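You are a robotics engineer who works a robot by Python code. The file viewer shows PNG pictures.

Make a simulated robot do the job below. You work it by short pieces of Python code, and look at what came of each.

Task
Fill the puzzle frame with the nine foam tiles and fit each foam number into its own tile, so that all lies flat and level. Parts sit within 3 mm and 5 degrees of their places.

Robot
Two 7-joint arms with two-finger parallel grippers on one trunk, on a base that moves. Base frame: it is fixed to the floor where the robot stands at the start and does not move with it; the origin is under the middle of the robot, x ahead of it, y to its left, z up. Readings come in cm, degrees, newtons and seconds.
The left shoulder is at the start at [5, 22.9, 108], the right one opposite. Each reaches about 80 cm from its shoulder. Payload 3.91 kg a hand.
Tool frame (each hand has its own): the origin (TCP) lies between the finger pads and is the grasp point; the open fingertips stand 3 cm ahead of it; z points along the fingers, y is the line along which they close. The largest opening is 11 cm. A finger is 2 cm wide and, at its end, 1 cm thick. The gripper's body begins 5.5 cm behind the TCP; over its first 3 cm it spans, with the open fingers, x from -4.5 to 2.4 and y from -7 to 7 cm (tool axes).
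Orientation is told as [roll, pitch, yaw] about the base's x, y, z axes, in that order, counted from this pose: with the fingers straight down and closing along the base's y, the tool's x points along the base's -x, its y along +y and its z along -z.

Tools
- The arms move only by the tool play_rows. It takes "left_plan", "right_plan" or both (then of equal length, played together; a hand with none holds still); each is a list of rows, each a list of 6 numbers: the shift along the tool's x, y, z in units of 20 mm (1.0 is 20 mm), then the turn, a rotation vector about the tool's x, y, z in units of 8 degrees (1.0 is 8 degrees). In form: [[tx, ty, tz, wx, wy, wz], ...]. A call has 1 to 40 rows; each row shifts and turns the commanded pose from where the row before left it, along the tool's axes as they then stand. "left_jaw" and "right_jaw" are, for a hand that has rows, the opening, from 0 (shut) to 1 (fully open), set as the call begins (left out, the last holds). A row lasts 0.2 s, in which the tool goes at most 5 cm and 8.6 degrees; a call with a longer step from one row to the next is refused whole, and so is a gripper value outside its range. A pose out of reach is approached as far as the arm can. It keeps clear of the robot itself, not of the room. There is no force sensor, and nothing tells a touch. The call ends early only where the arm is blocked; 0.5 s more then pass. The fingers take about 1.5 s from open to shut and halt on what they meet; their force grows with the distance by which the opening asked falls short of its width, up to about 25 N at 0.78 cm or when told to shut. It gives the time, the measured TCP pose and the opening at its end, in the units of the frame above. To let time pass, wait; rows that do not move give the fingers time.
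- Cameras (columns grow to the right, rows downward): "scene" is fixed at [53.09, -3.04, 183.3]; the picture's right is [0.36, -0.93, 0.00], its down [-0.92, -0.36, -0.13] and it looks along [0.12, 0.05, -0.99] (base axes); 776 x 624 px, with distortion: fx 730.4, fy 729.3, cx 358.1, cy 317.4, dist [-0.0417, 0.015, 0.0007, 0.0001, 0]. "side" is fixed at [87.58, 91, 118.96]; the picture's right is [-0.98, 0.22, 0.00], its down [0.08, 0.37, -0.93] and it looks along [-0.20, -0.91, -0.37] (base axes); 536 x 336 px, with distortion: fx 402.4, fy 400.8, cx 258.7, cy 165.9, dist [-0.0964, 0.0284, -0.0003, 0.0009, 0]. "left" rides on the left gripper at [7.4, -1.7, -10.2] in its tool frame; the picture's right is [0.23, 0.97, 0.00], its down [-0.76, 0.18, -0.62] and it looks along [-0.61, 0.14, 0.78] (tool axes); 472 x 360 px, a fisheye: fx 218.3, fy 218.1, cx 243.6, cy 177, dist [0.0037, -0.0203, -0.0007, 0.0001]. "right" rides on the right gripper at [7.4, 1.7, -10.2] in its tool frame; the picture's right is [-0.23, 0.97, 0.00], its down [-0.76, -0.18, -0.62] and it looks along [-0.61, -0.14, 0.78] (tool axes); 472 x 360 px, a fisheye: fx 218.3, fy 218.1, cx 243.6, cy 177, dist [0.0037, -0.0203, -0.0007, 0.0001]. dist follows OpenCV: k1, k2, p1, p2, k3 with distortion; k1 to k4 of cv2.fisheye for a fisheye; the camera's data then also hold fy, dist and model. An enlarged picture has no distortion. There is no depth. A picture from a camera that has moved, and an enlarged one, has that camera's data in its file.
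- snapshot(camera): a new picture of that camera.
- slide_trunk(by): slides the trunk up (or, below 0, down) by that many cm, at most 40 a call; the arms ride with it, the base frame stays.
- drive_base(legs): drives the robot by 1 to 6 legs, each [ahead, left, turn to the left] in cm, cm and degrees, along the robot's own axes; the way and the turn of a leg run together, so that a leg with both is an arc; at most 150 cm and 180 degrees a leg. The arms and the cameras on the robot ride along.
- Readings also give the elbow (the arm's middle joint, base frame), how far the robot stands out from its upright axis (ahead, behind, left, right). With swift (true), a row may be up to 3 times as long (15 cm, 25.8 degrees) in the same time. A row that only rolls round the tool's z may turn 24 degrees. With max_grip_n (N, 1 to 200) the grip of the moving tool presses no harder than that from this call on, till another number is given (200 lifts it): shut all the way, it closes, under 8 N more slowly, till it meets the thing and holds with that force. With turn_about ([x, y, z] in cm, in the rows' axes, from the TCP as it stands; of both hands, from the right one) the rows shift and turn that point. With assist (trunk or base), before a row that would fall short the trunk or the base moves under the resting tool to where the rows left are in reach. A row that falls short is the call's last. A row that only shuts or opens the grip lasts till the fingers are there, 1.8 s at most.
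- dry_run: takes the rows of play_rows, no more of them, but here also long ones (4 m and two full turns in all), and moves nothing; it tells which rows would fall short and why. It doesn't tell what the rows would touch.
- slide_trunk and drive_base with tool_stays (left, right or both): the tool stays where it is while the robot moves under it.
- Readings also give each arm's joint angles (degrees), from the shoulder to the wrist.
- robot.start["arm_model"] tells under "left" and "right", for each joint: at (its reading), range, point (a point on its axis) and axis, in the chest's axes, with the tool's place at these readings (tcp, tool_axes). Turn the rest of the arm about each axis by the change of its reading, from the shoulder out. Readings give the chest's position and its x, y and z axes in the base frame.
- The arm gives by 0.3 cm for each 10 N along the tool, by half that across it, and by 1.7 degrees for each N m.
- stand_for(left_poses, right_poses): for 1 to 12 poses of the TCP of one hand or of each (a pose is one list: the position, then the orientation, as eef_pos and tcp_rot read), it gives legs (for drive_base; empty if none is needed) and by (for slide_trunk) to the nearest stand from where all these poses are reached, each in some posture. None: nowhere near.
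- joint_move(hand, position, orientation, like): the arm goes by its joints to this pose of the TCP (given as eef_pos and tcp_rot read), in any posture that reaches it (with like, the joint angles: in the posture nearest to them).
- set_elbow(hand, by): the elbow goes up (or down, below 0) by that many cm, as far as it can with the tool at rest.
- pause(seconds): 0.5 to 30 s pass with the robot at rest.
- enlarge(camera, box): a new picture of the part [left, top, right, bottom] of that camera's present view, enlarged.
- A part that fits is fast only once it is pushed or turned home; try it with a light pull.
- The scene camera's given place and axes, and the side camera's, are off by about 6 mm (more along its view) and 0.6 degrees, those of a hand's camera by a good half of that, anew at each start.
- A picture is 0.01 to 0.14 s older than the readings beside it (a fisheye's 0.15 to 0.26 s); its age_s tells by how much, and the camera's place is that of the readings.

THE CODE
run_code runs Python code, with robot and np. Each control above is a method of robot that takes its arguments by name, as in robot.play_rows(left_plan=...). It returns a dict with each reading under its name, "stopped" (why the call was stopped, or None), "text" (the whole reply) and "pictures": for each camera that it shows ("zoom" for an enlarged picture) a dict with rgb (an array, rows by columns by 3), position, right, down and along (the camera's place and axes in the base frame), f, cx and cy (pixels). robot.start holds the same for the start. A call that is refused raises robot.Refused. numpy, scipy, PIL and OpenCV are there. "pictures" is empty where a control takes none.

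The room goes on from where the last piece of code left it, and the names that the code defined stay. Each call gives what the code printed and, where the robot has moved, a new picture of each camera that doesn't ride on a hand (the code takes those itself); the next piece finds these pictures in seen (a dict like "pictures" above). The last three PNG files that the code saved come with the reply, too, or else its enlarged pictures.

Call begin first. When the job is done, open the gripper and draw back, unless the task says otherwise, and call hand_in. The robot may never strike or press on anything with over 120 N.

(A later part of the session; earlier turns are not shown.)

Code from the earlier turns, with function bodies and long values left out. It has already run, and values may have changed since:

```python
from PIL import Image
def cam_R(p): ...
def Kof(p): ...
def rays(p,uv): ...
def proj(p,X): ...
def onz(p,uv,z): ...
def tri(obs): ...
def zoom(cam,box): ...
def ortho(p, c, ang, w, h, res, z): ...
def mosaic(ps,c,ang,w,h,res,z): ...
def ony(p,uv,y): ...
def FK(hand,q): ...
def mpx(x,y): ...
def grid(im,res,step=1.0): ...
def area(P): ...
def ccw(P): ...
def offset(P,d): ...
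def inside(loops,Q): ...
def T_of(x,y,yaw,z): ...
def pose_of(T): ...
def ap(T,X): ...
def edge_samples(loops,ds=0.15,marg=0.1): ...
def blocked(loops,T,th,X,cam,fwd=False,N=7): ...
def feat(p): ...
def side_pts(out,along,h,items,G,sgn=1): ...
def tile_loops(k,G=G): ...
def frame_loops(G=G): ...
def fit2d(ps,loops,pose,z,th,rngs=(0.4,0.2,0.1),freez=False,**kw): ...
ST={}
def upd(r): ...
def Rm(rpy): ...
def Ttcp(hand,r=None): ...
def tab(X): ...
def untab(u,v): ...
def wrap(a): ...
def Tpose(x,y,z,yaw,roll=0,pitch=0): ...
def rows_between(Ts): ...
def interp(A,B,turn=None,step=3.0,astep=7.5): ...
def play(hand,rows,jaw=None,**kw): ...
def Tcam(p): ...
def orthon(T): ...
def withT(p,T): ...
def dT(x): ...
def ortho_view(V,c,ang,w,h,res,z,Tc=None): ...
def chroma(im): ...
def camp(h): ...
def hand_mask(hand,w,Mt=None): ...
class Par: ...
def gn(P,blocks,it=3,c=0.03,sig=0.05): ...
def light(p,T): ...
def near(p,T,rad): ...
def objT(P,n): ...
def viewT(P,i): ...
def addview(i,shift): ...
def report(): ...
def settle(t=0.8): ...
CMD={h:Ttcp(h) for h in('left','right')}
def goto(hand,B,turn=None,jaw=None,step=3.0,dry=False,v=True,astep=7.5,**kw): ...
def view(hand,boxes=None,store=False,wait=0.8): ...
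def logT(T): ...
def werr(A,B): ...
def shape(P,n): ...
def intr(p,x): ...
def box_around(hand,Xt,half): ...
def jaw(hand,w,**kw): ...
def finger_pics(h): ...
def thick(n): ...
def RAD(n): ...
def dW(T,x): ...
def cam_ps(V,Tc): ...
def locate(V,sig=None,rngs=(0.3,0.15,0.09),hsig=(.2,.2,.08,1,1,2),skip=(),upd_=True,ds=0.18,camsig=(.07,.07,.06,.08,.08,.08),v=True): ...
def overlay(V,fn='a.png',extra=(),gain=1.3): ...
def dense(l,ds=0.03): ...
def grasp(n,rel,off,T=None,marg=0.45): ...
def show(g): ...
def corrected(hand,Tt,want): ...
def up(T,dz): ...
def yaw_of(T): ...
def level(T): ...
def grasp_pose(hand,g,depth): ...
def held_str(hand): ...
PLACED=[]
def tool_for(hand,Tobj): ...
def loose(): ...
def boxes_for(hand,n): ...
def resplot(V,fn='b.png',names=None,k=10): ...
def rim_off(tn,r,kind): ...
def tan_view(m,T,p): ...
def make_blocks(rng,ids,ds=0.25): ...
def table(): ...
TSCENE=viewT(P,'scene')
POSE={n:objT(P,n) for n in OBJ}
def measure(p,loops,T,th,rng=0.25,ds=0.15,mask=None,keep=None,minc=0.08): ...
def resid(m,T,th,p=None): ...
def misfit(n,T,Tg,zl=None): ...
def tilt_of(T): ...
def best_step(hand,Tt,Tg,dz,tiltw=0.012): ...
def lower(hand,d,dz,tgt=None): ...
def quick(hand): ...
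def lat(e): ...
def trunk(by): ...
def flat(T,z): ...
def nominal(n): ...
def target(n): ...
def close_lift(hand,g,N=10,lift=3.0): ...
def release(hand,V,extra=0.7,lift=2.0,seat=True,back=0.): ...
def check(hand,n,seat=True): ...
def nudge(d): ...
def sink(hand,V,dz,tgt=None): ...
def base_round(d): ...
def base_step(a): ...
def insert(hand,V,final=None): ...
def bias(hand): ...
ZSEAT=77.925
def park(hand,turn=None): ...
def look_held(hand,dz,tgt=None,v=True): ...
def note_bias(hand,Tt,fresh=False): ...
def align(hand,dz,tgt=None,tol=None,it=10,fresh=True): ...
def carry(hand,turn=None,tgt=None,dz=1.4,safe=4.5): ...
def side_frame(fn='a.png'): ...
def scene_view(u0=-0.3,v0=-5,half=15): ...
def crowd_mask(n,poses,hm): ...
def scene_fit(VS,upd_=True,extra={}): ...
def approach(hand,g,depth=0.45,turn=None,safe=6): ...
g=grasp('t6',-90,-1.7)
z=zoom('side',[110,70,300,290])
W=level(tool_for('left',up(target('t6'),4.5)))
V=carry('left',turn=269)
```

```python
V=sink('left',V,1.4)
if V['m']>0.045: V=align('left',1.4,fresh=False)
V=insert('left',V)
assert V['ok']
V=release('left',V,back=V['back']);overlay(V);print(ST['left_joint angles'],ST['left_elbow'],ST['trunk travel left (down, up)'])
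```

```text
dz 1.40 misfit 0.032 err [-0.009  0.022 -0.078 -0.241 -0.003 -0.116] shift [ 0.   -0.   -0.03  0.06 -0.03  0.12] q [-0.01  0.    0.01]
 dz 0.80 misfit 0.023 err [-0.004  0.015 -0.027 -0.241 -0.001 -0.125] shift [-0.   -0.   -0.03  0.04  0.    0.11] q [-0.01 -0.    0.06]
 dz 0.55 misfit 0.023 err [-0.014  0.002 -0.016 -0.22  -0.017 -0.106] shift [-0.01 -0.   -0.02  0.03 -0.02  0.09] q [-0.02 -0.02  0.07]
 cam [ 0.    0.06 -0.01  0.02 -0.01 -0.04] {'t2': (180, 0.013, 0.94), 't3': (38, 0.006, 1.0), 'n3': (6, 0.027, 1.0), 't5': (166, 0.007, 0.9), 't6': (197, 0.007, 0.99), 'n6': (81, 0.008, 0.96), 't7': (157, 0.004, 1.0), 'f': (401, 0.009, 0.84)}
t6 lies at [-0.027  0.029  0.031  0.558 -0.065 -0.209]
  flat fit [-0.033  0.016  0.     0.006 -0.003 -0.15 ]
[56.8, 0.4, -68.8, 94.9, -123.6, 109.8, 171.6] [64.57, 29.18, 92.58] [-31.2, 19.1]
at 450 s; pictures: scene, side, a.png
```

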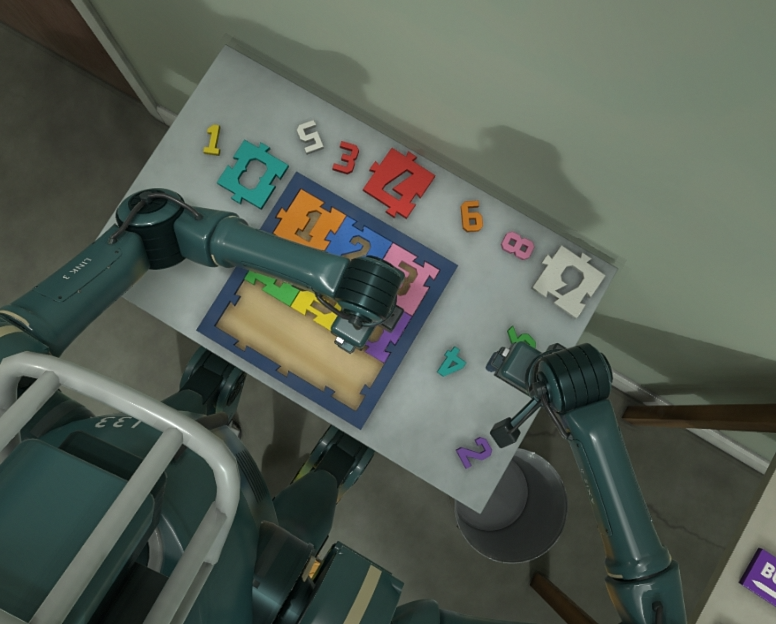

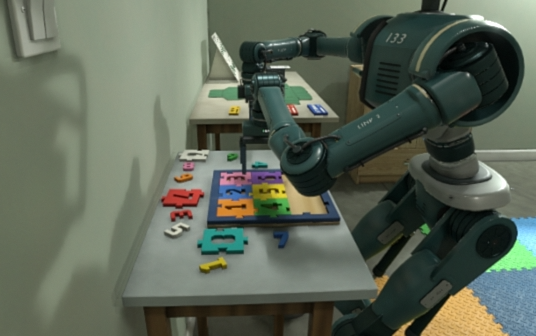

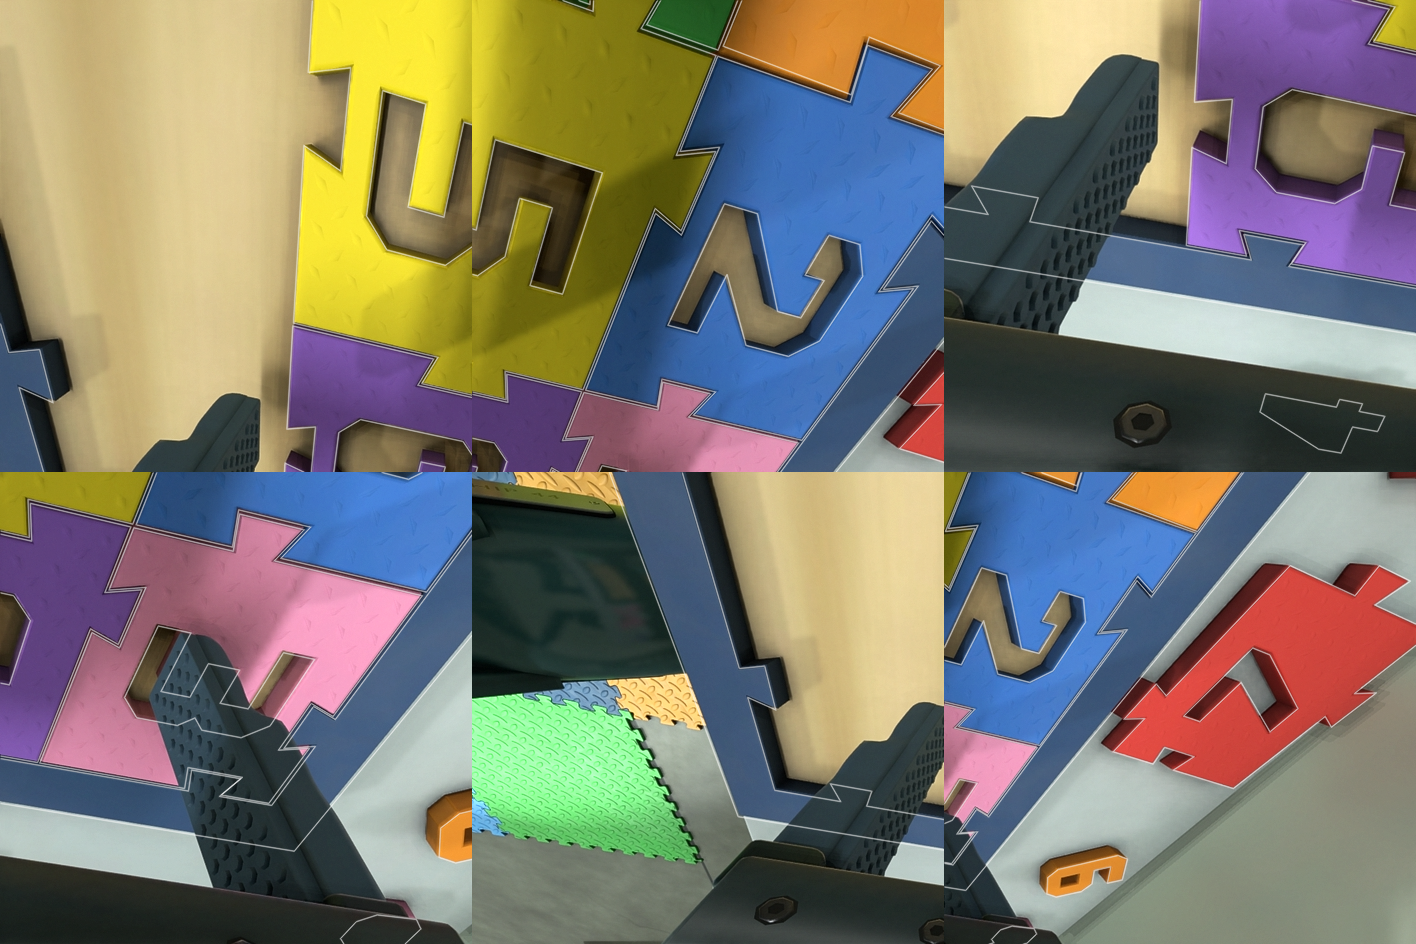

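```python
goto('left',up(CMD['left'],4),v=False)
goto('left',Tpose(*untab(-26,-6),92,-9.6),-270)
print(ST['left_elbow'])
if ST['left_elbow'][2]<104:
    upd(robot.set_elbow(hand='left',by=107-ST['left_elbow'][2]));print(ST['left_elbow'],ST['left_joint angles'],ST['left_eef_pos'],CMD['left'][:3,3])
goto('left',Tpose(*untab(-30,-12),96,-9.6))
VS=scene_view();Image.fromarray(mosaic(cam_ps(VS,TSCENE),POSE['f'][:2,3],pose_of(POSE['f'])[2],29,29,0.02,ZSEAT)).save('b.png');side_frame()
for n in PLACED: print(n,werr(POSE[n],nominal(n)).round(3));POSE[n]=flat(POSE[n],ZSEAT)
scene_fit(VS)
```

```text
left [70.43, 32.69, 92.43] [-0.5, -0.1, -9.8] w 9.51 err [0.31 0.05 0.43] q [80.8, 65.5, -75.1, 125.0, -89.2, 97.2, -121.4]
[57.57, 59.52, 107.42]
left [65.13, 37.64, 96.37] [-0.4, -0.2, -9.7] w 9.51 err [0.26 0.06 0.37] q [84.0, 79.7, -69.3, 134.9, -80.1, 100.8, -124.4]
t2 [ 0.003  0.011  0.011  0.036 -0.175  0.113]
t4 [ 0.025  0.021  0.02   0.077 -0.162 -0.113]
t1 [ 0.087  0.034 -0.001 -0.028 -0.008 -0.782]
t5 [ 0.009  0.021  0.009 -0.026  0.007 -0.224]
t3 [-0.035 -0.012  0.002 -0.002 -0.016 -0.195]
t6 [-0.033  0.016  0.     0.006 -0.003 -0.15 ]
frame seen off by [ 0.007  0.003  0.001  0.001 -0.004  0.026]
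t2 scene [0.029 0.006 0.   ] kept [0.003 0.011 0.113] (141, 0.012, 0.94)
t4 scene [ 0.038  0.02  -0.131] kept [ 0.025  0.021 -0.114] (137, 0.009, 0.88)
t1 scene [ 0.032 -0.018 -0.441] kept [ 0.087  0.034 -0.782] (110, 0.005, 1.0)
t5 scene [ 0.03   0.022 -0.167] kept [ 0.009  0.021 -0.224] (185, 0.004, 0.95)
t3 scene [-0.017  0.004 -0.229] kept [-0.035 -0.012 -0.195] (107, 0.011, 1.0)
t6 scene [-0.012  0.015 -0.106] kept [-0.033  0.016 -0.15 ] (174, 0.009, 0.99)
at 460 s; pictures: scene, side, b.png, a.png
```

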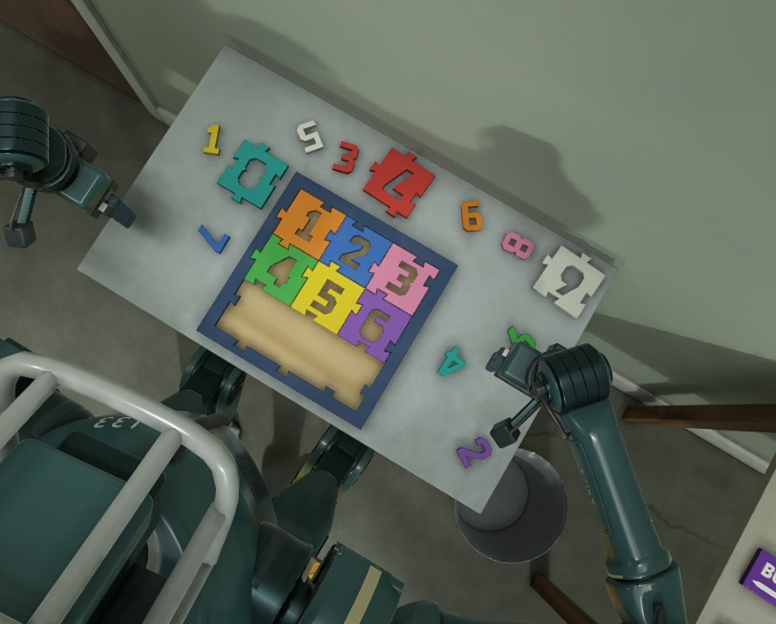

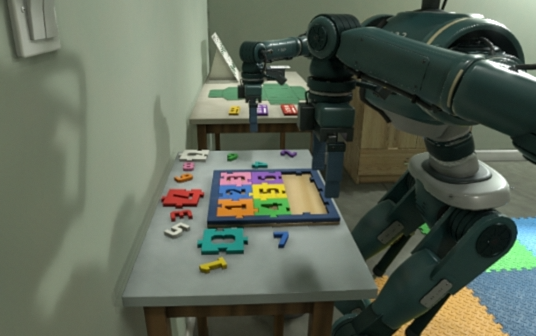

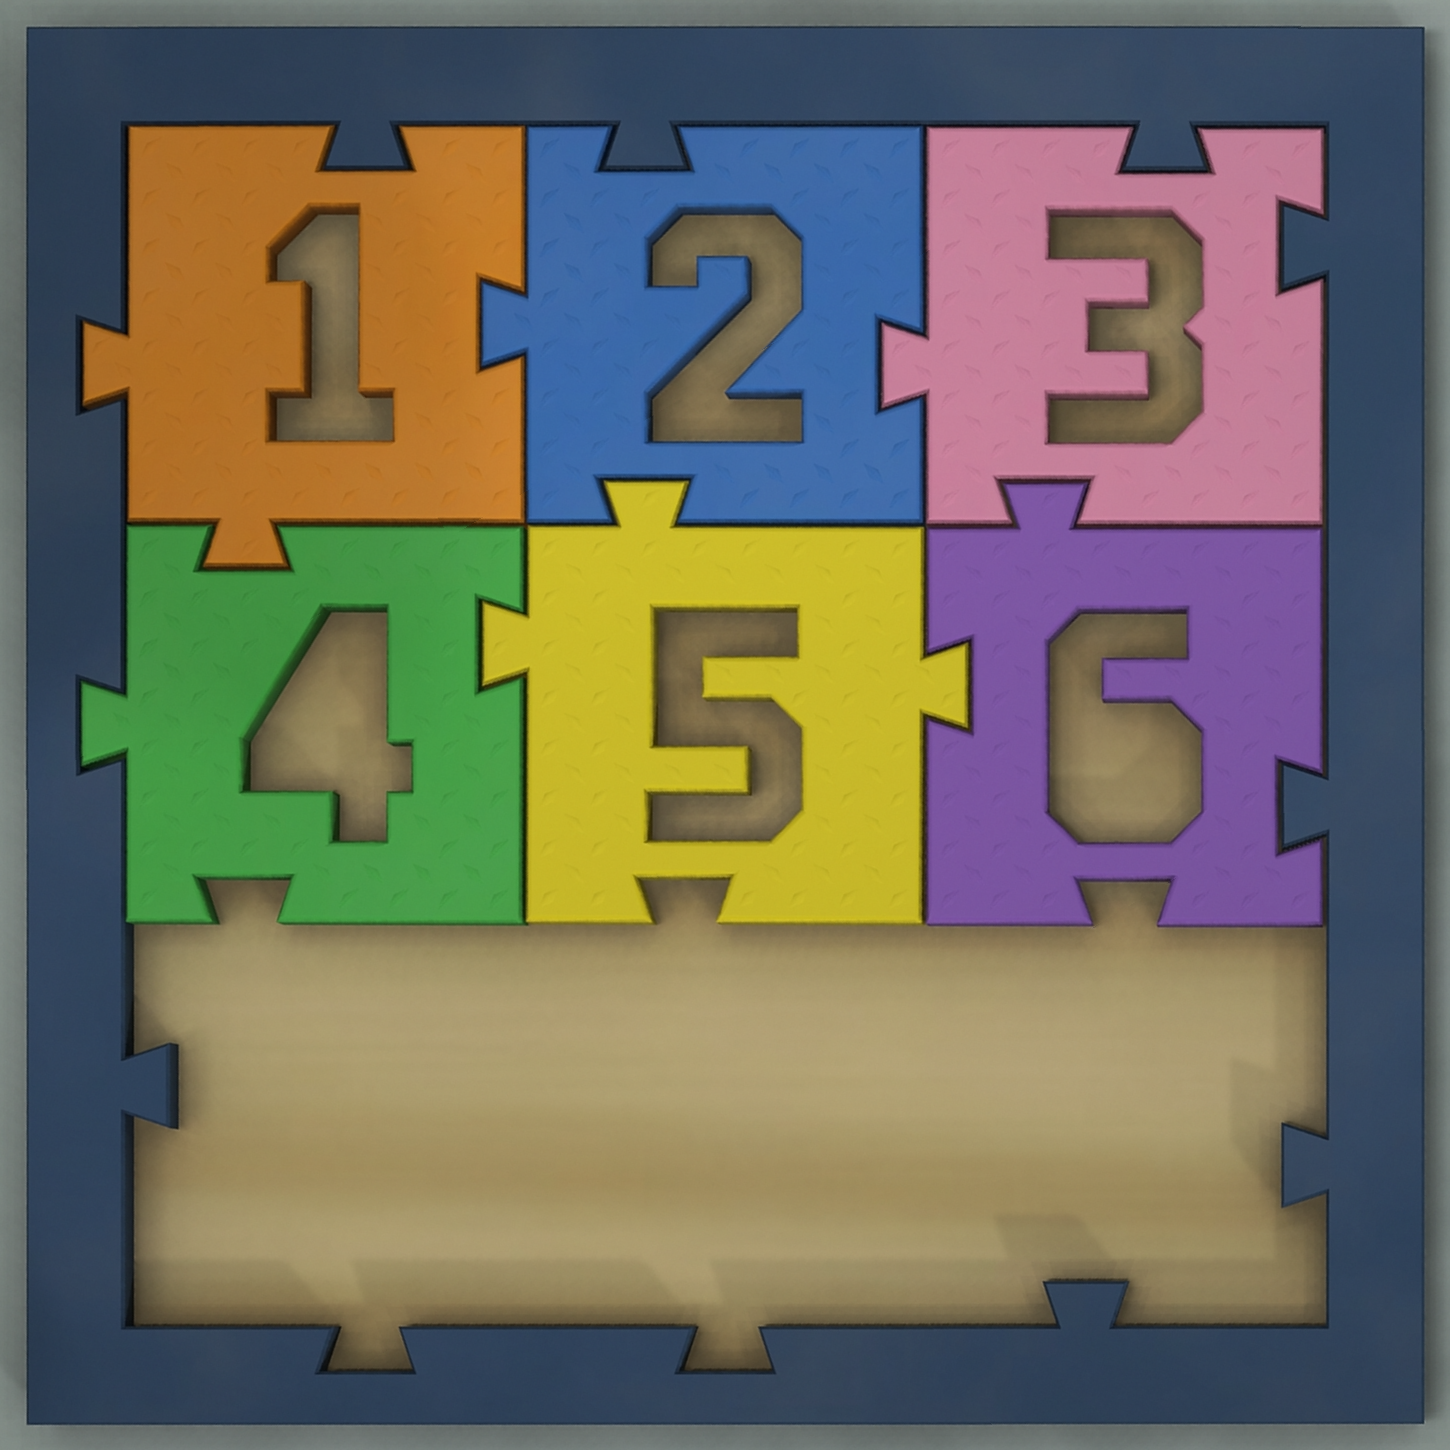

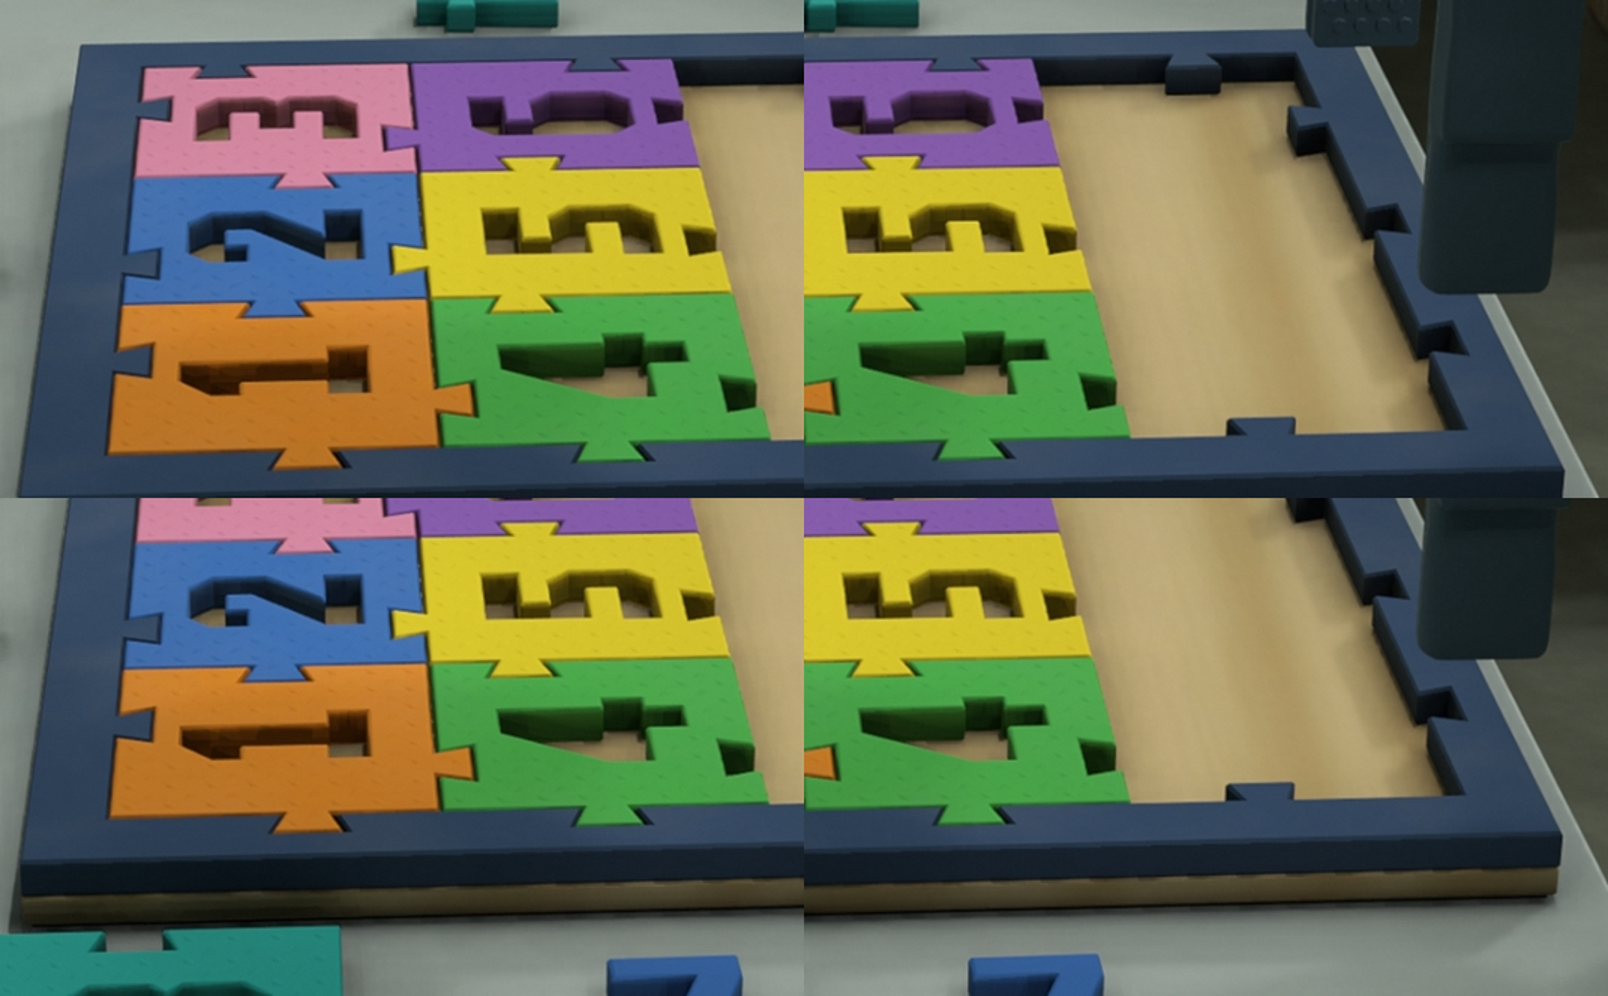

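```python
_locate=locate
def locate(V,sig=None,**k):
    sig=sig or {};old={n:POSE[n].copy() for n in sig if n in PLACED and sig[n][0]<0.05}
    L=_locate(V,sig,**k)
    for n in old: POSE[n]=old[n]
    return L
def loose(): return {n:[.02,.02,.005,.03,.03,.2] for n in PLACED}
g=grasp('t7',180,0.1);show(g)
goto('left',Tpose(*untab(-4,8),87,-12.8))
V=approach('left',g);overlay(V);V=close_lift('left',g)
goto('left',Tpose(*untab(-4,4),86,-12.8))
V=carry('left',turn=183);overlay(V,'b.png')
```

```text
t7 rel 180 w 8.83 overlap [-0.25  0.75] safe 0.0 room {} hand yaw -12.8 at [-0.41  15.226]
left [80.6, 8.65, 87.52] [0.1, 0.2, -13.1] w 9.51 err [0.34 0.04 0.52] q [82.4, 15.4, -83.3, 78.9, -98.1, 93.3, -121.0]
left [86.98, 3.71, 86.02] [0.0, 0.3, -13.0] w 9.71 err [ 0.2  -0.15  0.51] q [83.2, -1.2, -84.2, 45.6, -98.8, 89.7, -137.1]
 hover err [ 0.04 -0.15 -0.06 -0.04  0.05 -0.24] w 9.71 (378, 0.005, 0.96)
 grip err [-0.   -0.03  0.03  0.04  0.13 -0.2 ] (360, 0.005, 0.97)
 closed 8.81 8.8 expected 8.83
  t7 in hand at [ 0.102 -0.455  2.515] tilt [-0.09  0.23] (324, 0.005, 0.97)
  t7 in hand at [ 0.1   -0.455  2.527] tilt [-0.14  0.23] w 8.8 (324, 0.005, 1.0)
left [76.46, 9.32, 86.51] [0.0, -0.2, -12.9] w 8.8 err [0.15 0.04 0.51] q [81.3, 19.4, -85.1, 90.8, -98.4, 92.0, -112.7]
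left [59.74, 15.87, 85.51] [0.2, 0.2, 169.7] w 8.8 err [0.22 0.07 0.56] q [69.9, 30.5, -81.4, 131.5, -104.5, 99.8, 97.4]
 cam [ 0.02 -0.04 -0.01 -0.01  0.    0.04] {'n2': (96, 0.008, 0.96), 't4': (73, 0.008, 0.84), 'n4': (9, 0.019, 1.0), 't5': (321, 0.006, 0.87), 't6': (103, 0.005, 0.9), 'n7': (49, 0.005, 1.0), 'f': (248, 0.01, 0.88), 't7': (323, 0.014, 0.92)}
 dz 1.40 misfit 0.229 err [ 0.124  0.178  0.087  0.04  -0.301 -0.092] shift [ 0.02 -0.01 -0.05  0.04  0.16 -0.15] q [ 0.11  0.18 -0.01]
   base [-0.1 -0.2]
 dz 1.40 misfit 0.044 err [-0.012 -0.035  0.108  0.056 -0.231 -0.103] shift [ 0.02 -0.01 -0.05  0.04  0.16 -0.15] q [0.02 0.   0.02]
   arm [ 0.  -0.2 -0.1  0.   0.   0. ]
 dz 1.40 misfit 0.238 err [ 0.047 -0.223  0.001  0.036 -0.321 -0.099] shift [ 0.02 -0.01 -0.05  0.11  0.14 -0.12] q [-0.02 -0.   -0.01]
   base [-0.1  0.2]
 dz 1.40 misfit 0.016 err [-0.008 -0.007  0.003  0.051 -0.262 -0.094] shift [ 0.03 -0.01 -0.06  0.06  0.17 -0.15] q [-0. -0. -0.]
at 486 s; pictures: scene, side, a.png, b.png
```

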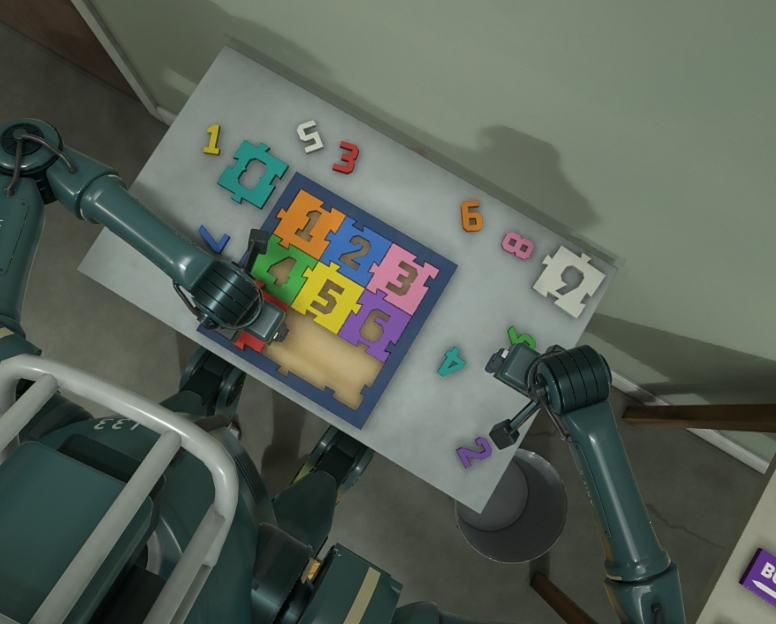

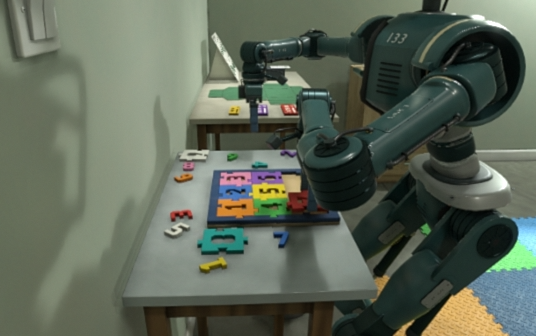

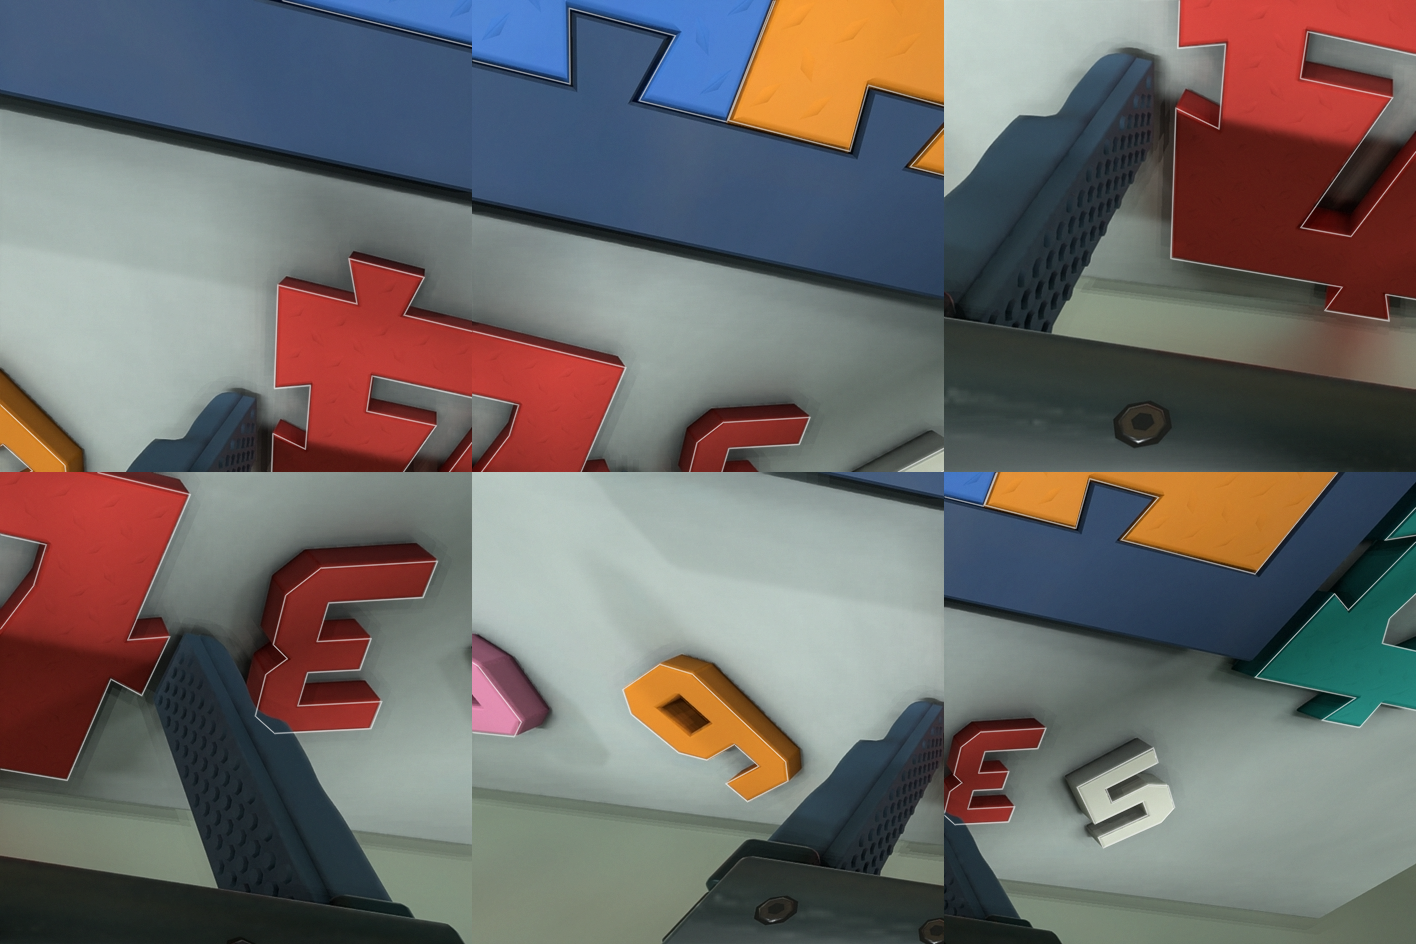

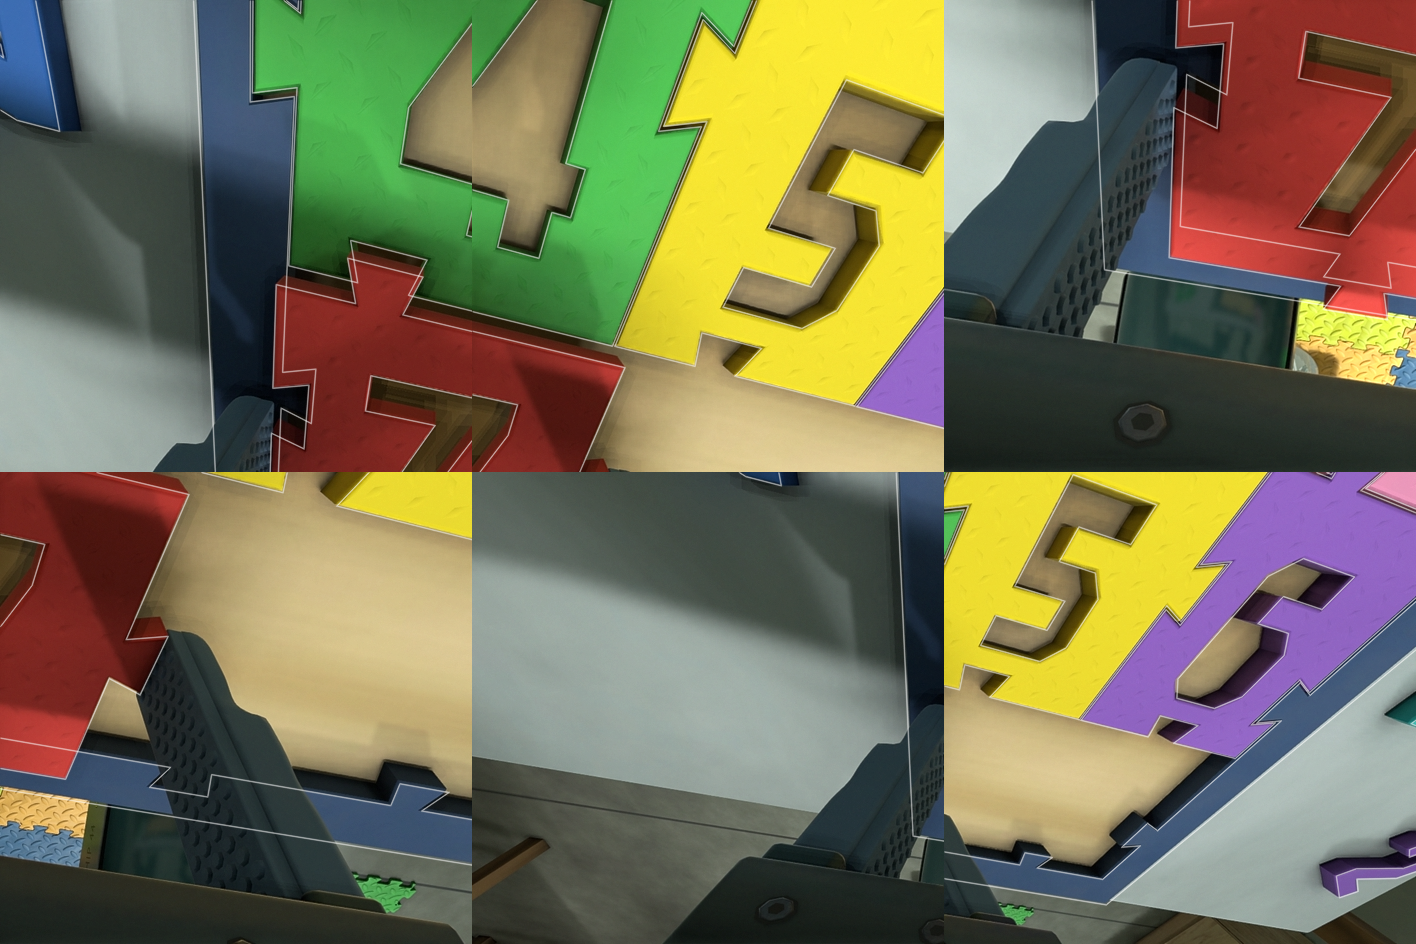

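```python
V=insert('left',V)
assert V['ok']
V=release('left',V,back=V['back'])
park('left',turn=-180)
g=grasp('t9',0,0.7);show(g)
V=approach('right',g);overlay(V);V=close_lift('right',g)
goto('right',Tpose(*untab(24,6),85.5,-14))
V=carry('right');overlay(V,'b.png')
```

```text
dz 0.80 misfit 0.026 err [-0.007 -0.018  0.004  0.049 -0.296 -0.1  ] shift [-0.01 -0.01 -0.03 -0.07  0.12 -0.15] q [-0.   -0.01  0.  ]
 dz 0.52 misfit 0.026 err [-0.017 -0.016 -0.018  0.051 -0.322 -0.076] shift [-0.01 -0.01 -0.03 -0.04  0.14 -0.13] q [-0.01 -0.01 -0.02]
 cam [-0.02  0.05 -0.08  0.01  0.03 -0.02] {'n2': (100, 0.007, 0.96), 't4': (75, 0.006, 0.81), 'n4': (9, 0.021, 1.0), 't5': (308, 0.006, 0.86), 't6': (130, 0.006, 0.9), 't7': (207, 0.011, 0.98), 'n7': (53, 0.01, 1.0), 'f': (268, 0.012, 0.78)}
t7 lies at [-0.001 -0.021 -0.051  0.347 -0.949 -0.339]
  flat fit [ 0.026 -0.005 -0.002  0.006 -0.007 -0.237]
left [73.9, 36.32, 89.23] [-0.1, 0.3, -9.7] w 9.49 err [0.15 0.24 0.23] q [78.0, 67.7, -78.1, 116.7, -93.3, 92.8, -132.0]
t9 rel 0 w 8.83 overlap [-0.75  0.95] safe 0.0 room {'n8': 0.55} hand yaw -14.3 at [28.966 15.634]
right [82.31, -25.13, 85.26] [0.1, 0.2, -14.9] w 9.74 err [ 0.04  0.09 -0.24] q [81.0, 38.9, -83.5, 65.0, -96.4, 87.9, -148.8]
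 hover err [-0.26 -0.19  0.09  0.13  0.27  0.14] w 9.74 (342, 0.006, 0.9)
 hover err [-0.08 -0.12  0.    0.13  0.24  0.14] w 9.74 (340, 0.006, 0.91)
 grip err [ 0.01  0.08 -0.    0.18  0.26  0.16] (334, 0.007, 0.93)
 closed 8.82 8.82 expected 8.83
  t9 in hand at [ 0.681 -0.406  2.492] tilt [0.4  0.07] (300, 0.007, 0.93)
  t9 in hand at [ 0.691 -0.41   2.495] tilt [0.39 0.08] w 8.82 (257, 0.007, 0.93)
right [73.63, -18.6, 85.46] [0.1, 0.1, -14.6] w 8.82 err [ 0.02  0.06 -0.04] q [78.5, 49.1, -83.3, 96.4, -97.5, 88.8, -127.7]
right [57.87, 0.93, 84.91] [0.1, 0.0, -10.7] w 8.82 err [ 0.16  0.2  -0.01] q [76.3, 32.2, -88.5, 130.2, -102.6, 92.9, -81.1]
 cam [ 0.01  0.03 -0.09  0.07  0.04 -0.04] {'n2': (124, 0.007, 0.93), 't4': (20, 0.008, 1.0), 't5': (13, 0.005, 1.0), 't6': (36, 0.004, 0.97), 't7': (111, 0.003, 1.0), 'n7': (3, 0.012, 1.0), 't8': (6, 0.023, 0.67), 'f': (359, 0.005, 0.99), 't9': (318, 0.016, 0.85)}
 dz 1.40 misfit 0.343 err [ 0.199  0.242  0.163  0.445 -0.096 -0.238] shift [ 0.02  0.01 -0.06 -0.08  0.23 -0.02] q [0.2  0.22 0.07]
   arm [-0.4 -0.2 -0.2  0.   0.   0. ]
 dz 1.40 misfit 0.089 err [-0.047  0.041 -0.044  0.431 -0.123 -0.237] shift [-0.01  0.01 -0.03  0.14  0.28 -0.06] q [ 0.05  0.13 -0.01]
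   arm [-0.1 -0.1  0.   0.   0.   0. ]
 dz 1.40 misfit 0.066 err [-0.008 -0.053 -0.043  0.442 -0.097 -0.241] shift [-0.01  0.01 -0.03  0.13  0.27 -0.07] q [0.1  0.03 0.  ]
   arm [ 0.1 -0.   0.   0.   0.   0. ]
 dz 1.40 misfit 0.108 err [ 0.087 -0.013 -0.04   0.446 -0.109 -0.224] shift [-0.01  0.01 -0.03  0.11  0.27 -0.06] q [0. 0. 0.]
   base [-0.1 -0. ]
 dz 1.40 misfit 0.039 err [-0.014  0.001 -0.045  0.439 -0.084 -0.242] shift [-0.01  0.01 -0.03  0.13  0.27 -0.06] q [-0.02 -0.02 -0.  ]
at 521 s; pictures: scene, side, a.png, b.png
```

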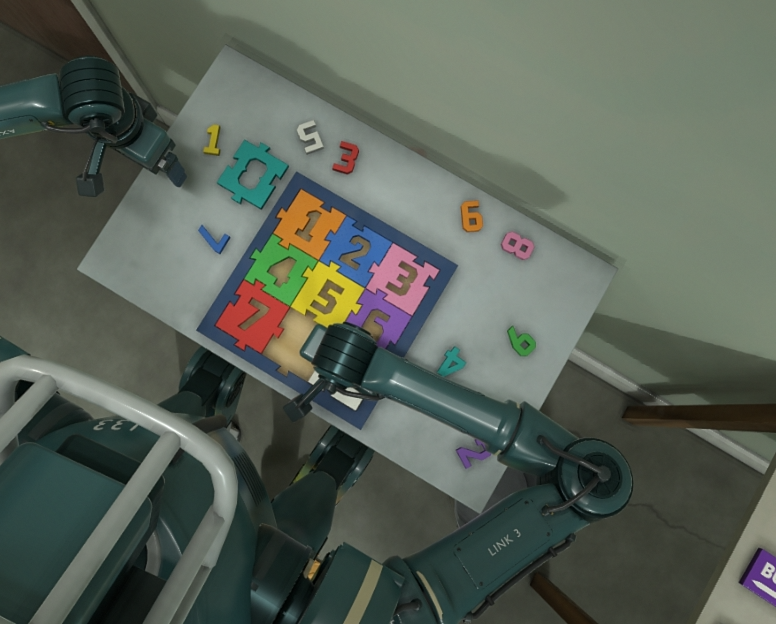

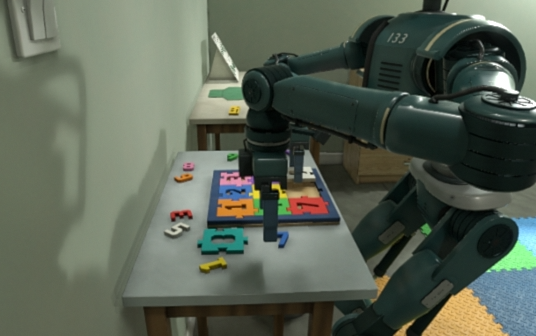

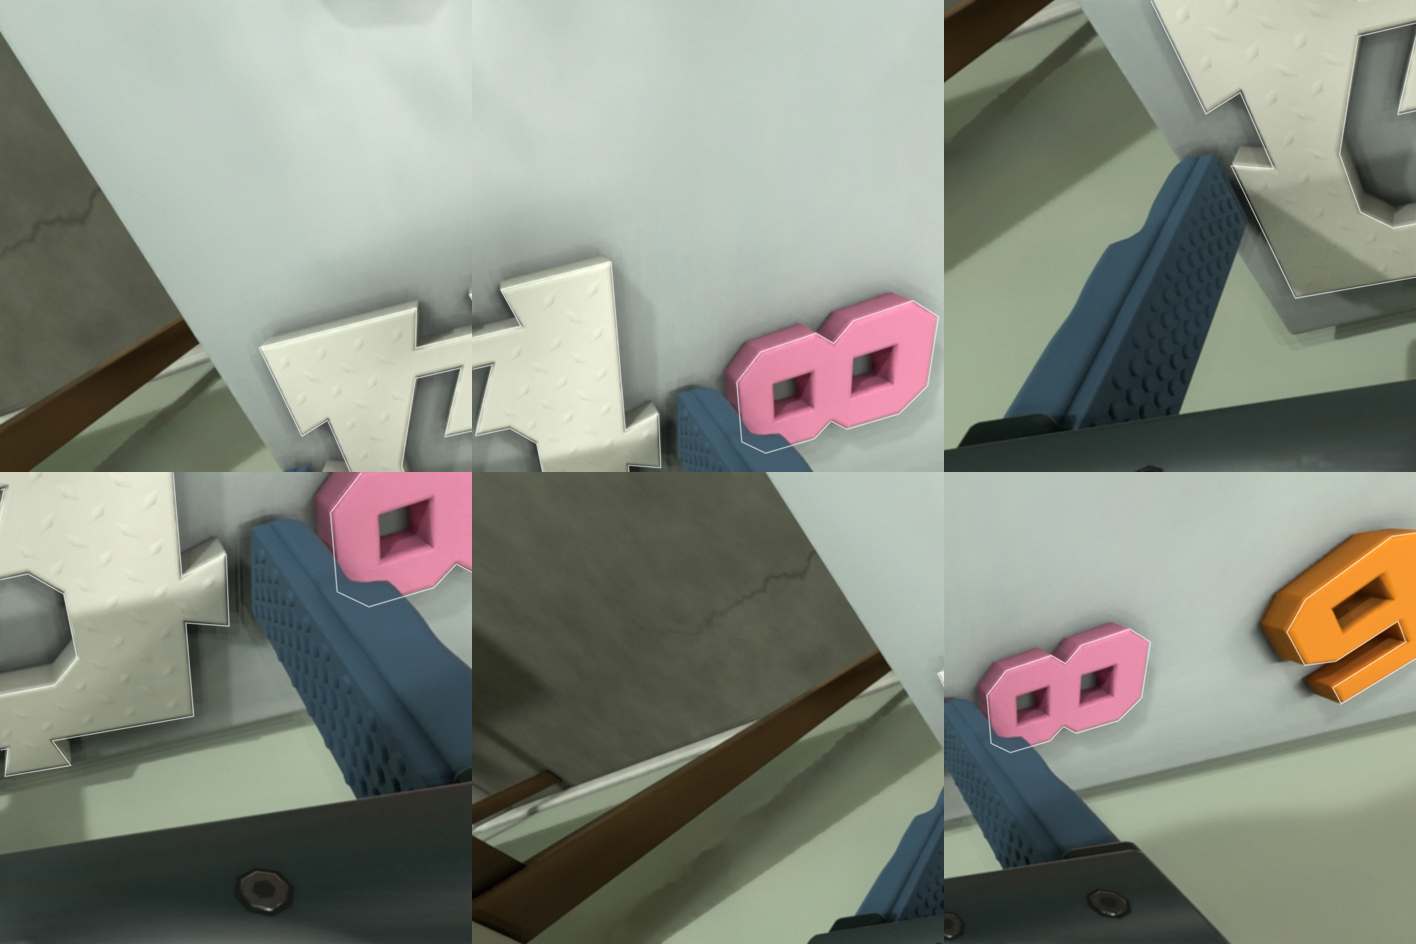

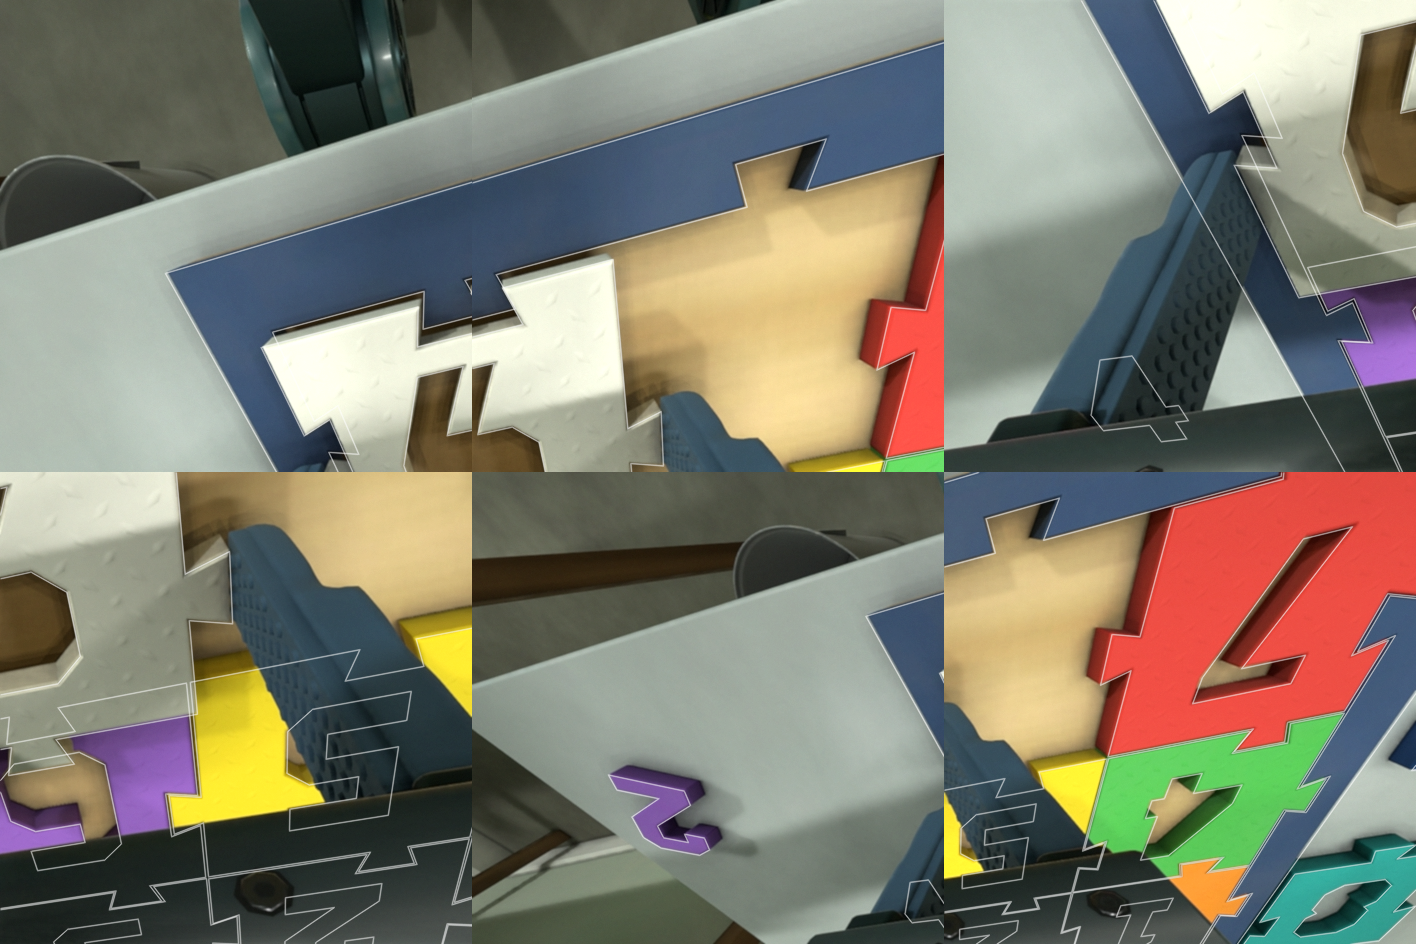

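```python
V=insert('right',V)
assert V['ok']
V=release('right',V,back=V['back'])
park('right')
VS=scene_view();Image.fromarray(mosaic(cam_ps(VS,TSCENE),POSE['f'][:2,3],pose_of(POSE['f'])[2],29,29,0.025,ZSEAT)).save('b.png')
for n in PLACED: POSE[n]=flat(POSE[n],ZSEAT)
scene_fit(VS)
g=grasp('t8',0,-1.3,marg=0.35);show(g)
V=approach('left',g);overlay(V)
```

```text
dz 0.80 misfit 0.044 err [-0.018  0.006  0.     0.427 -0.12  -0.233] shift [-0.01  0.01 -0.04  0.08  0.17 -0.08] q [-0.02 -0.01 -0.  ]
 dz 0.54 misfit 0.042 err [-0.015  0.005  0.007  0.417 -0.125 -0.242] shift [-0.01  0.01 -0.04  0.01  0.11 -0.1 ] q [-0.02 -0.01  0.  ]
 cam [ 0.11 -0.05 -0.01  0.04 -0.02 -0.04] {'n2': (144, 0.006, 0.94), 't4': (17, 0.016, 0.94), 't5': (20, 0.011, 0.8), 't6': (51, 0.015, 0.98), 't7': (132, 0.004, 0.95), 'n7': (12, 0.018, 0.83), 't8': (10, 0.019, 0.8), 't9': (216, 0.008, 0.94), 'f': (313, 0.005, 0.99)}
t9 lies at [-0.032 -0.007  0.041  0.706  0.342  0.168]
  flat fit [-0.022 -0.002  0.001  0.004  0.002  0.01 ]
right [63.89, -22.6, 89.12] [0.1, 0.0, -10.1] w 9.49 err [0.15 0.48 0.12] q [78.7, 68.8, -79.8, 117.4, -93.7, 91.5, -131.1]
frame seen off by [ 0.007  0.003  0.001  0.002 -0.003  0.021]
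t2 scene [ 0.03   0.006 -0.009] kept [0.029 0.006 0.   ] (141, 0.013, 0.95)
t4 scene [0.043 0.026 0.345] kept [ 0.038  0.02  -0.131] (84, 0.019, 0.89)
t1 scene [ 0.031 -0.018 -0.397] kept [ 0.032 -0.018 -0.441] (110, 0.005, 1.0)
t5 scene [ 0.03   0.021 -0.158] kept [ 0.03   0.022 -0.167] (185, 0.004, 0.95)
t3 scene [-0.016  0.003 -0.234] kept [-0.017  0.004 -0.229] (107, 0.01, 1.0)
t6 scene [-0.011  0.016 -0.013] kept [-0.012  0.015 -0.106] (92, 0.009, 0.96)
t7 scene [ 0.01  -0.007 -0.298] kept [ 0.026 -0.005 -0.237] (143, 0.005, 1.0)
t9 scene [-0.016 -0.005  0.153] kept [-0.022 -0.002  0.01 ] (153, 0.007, 1.0)
t8 rel 0 w 7.93 overlap [-0.98  0.65] safe 0.0 room {'f': 0.39} hand yaw -9.8 at [-19.705   3.664]
left [78.82, 24.89, 85.76] [-0.1, 0.6, -9.6] w 8.69 err [0.22 0.07 0.25] q [76.4, 44.3, -80.9, 101.0, -99.1, 91.6, -124.5]
 hover err [-0.18 -0.   -0.2   0.21 -0.03  0.06] w 8.69 (329, 0.006, 0.99)
 grip err [-0.09  0.01 -0.01  0.2   0.06  0.06] (317, 0.005, 0.99)
at 536 s; pictures: scene, side, b.png, a.png
```

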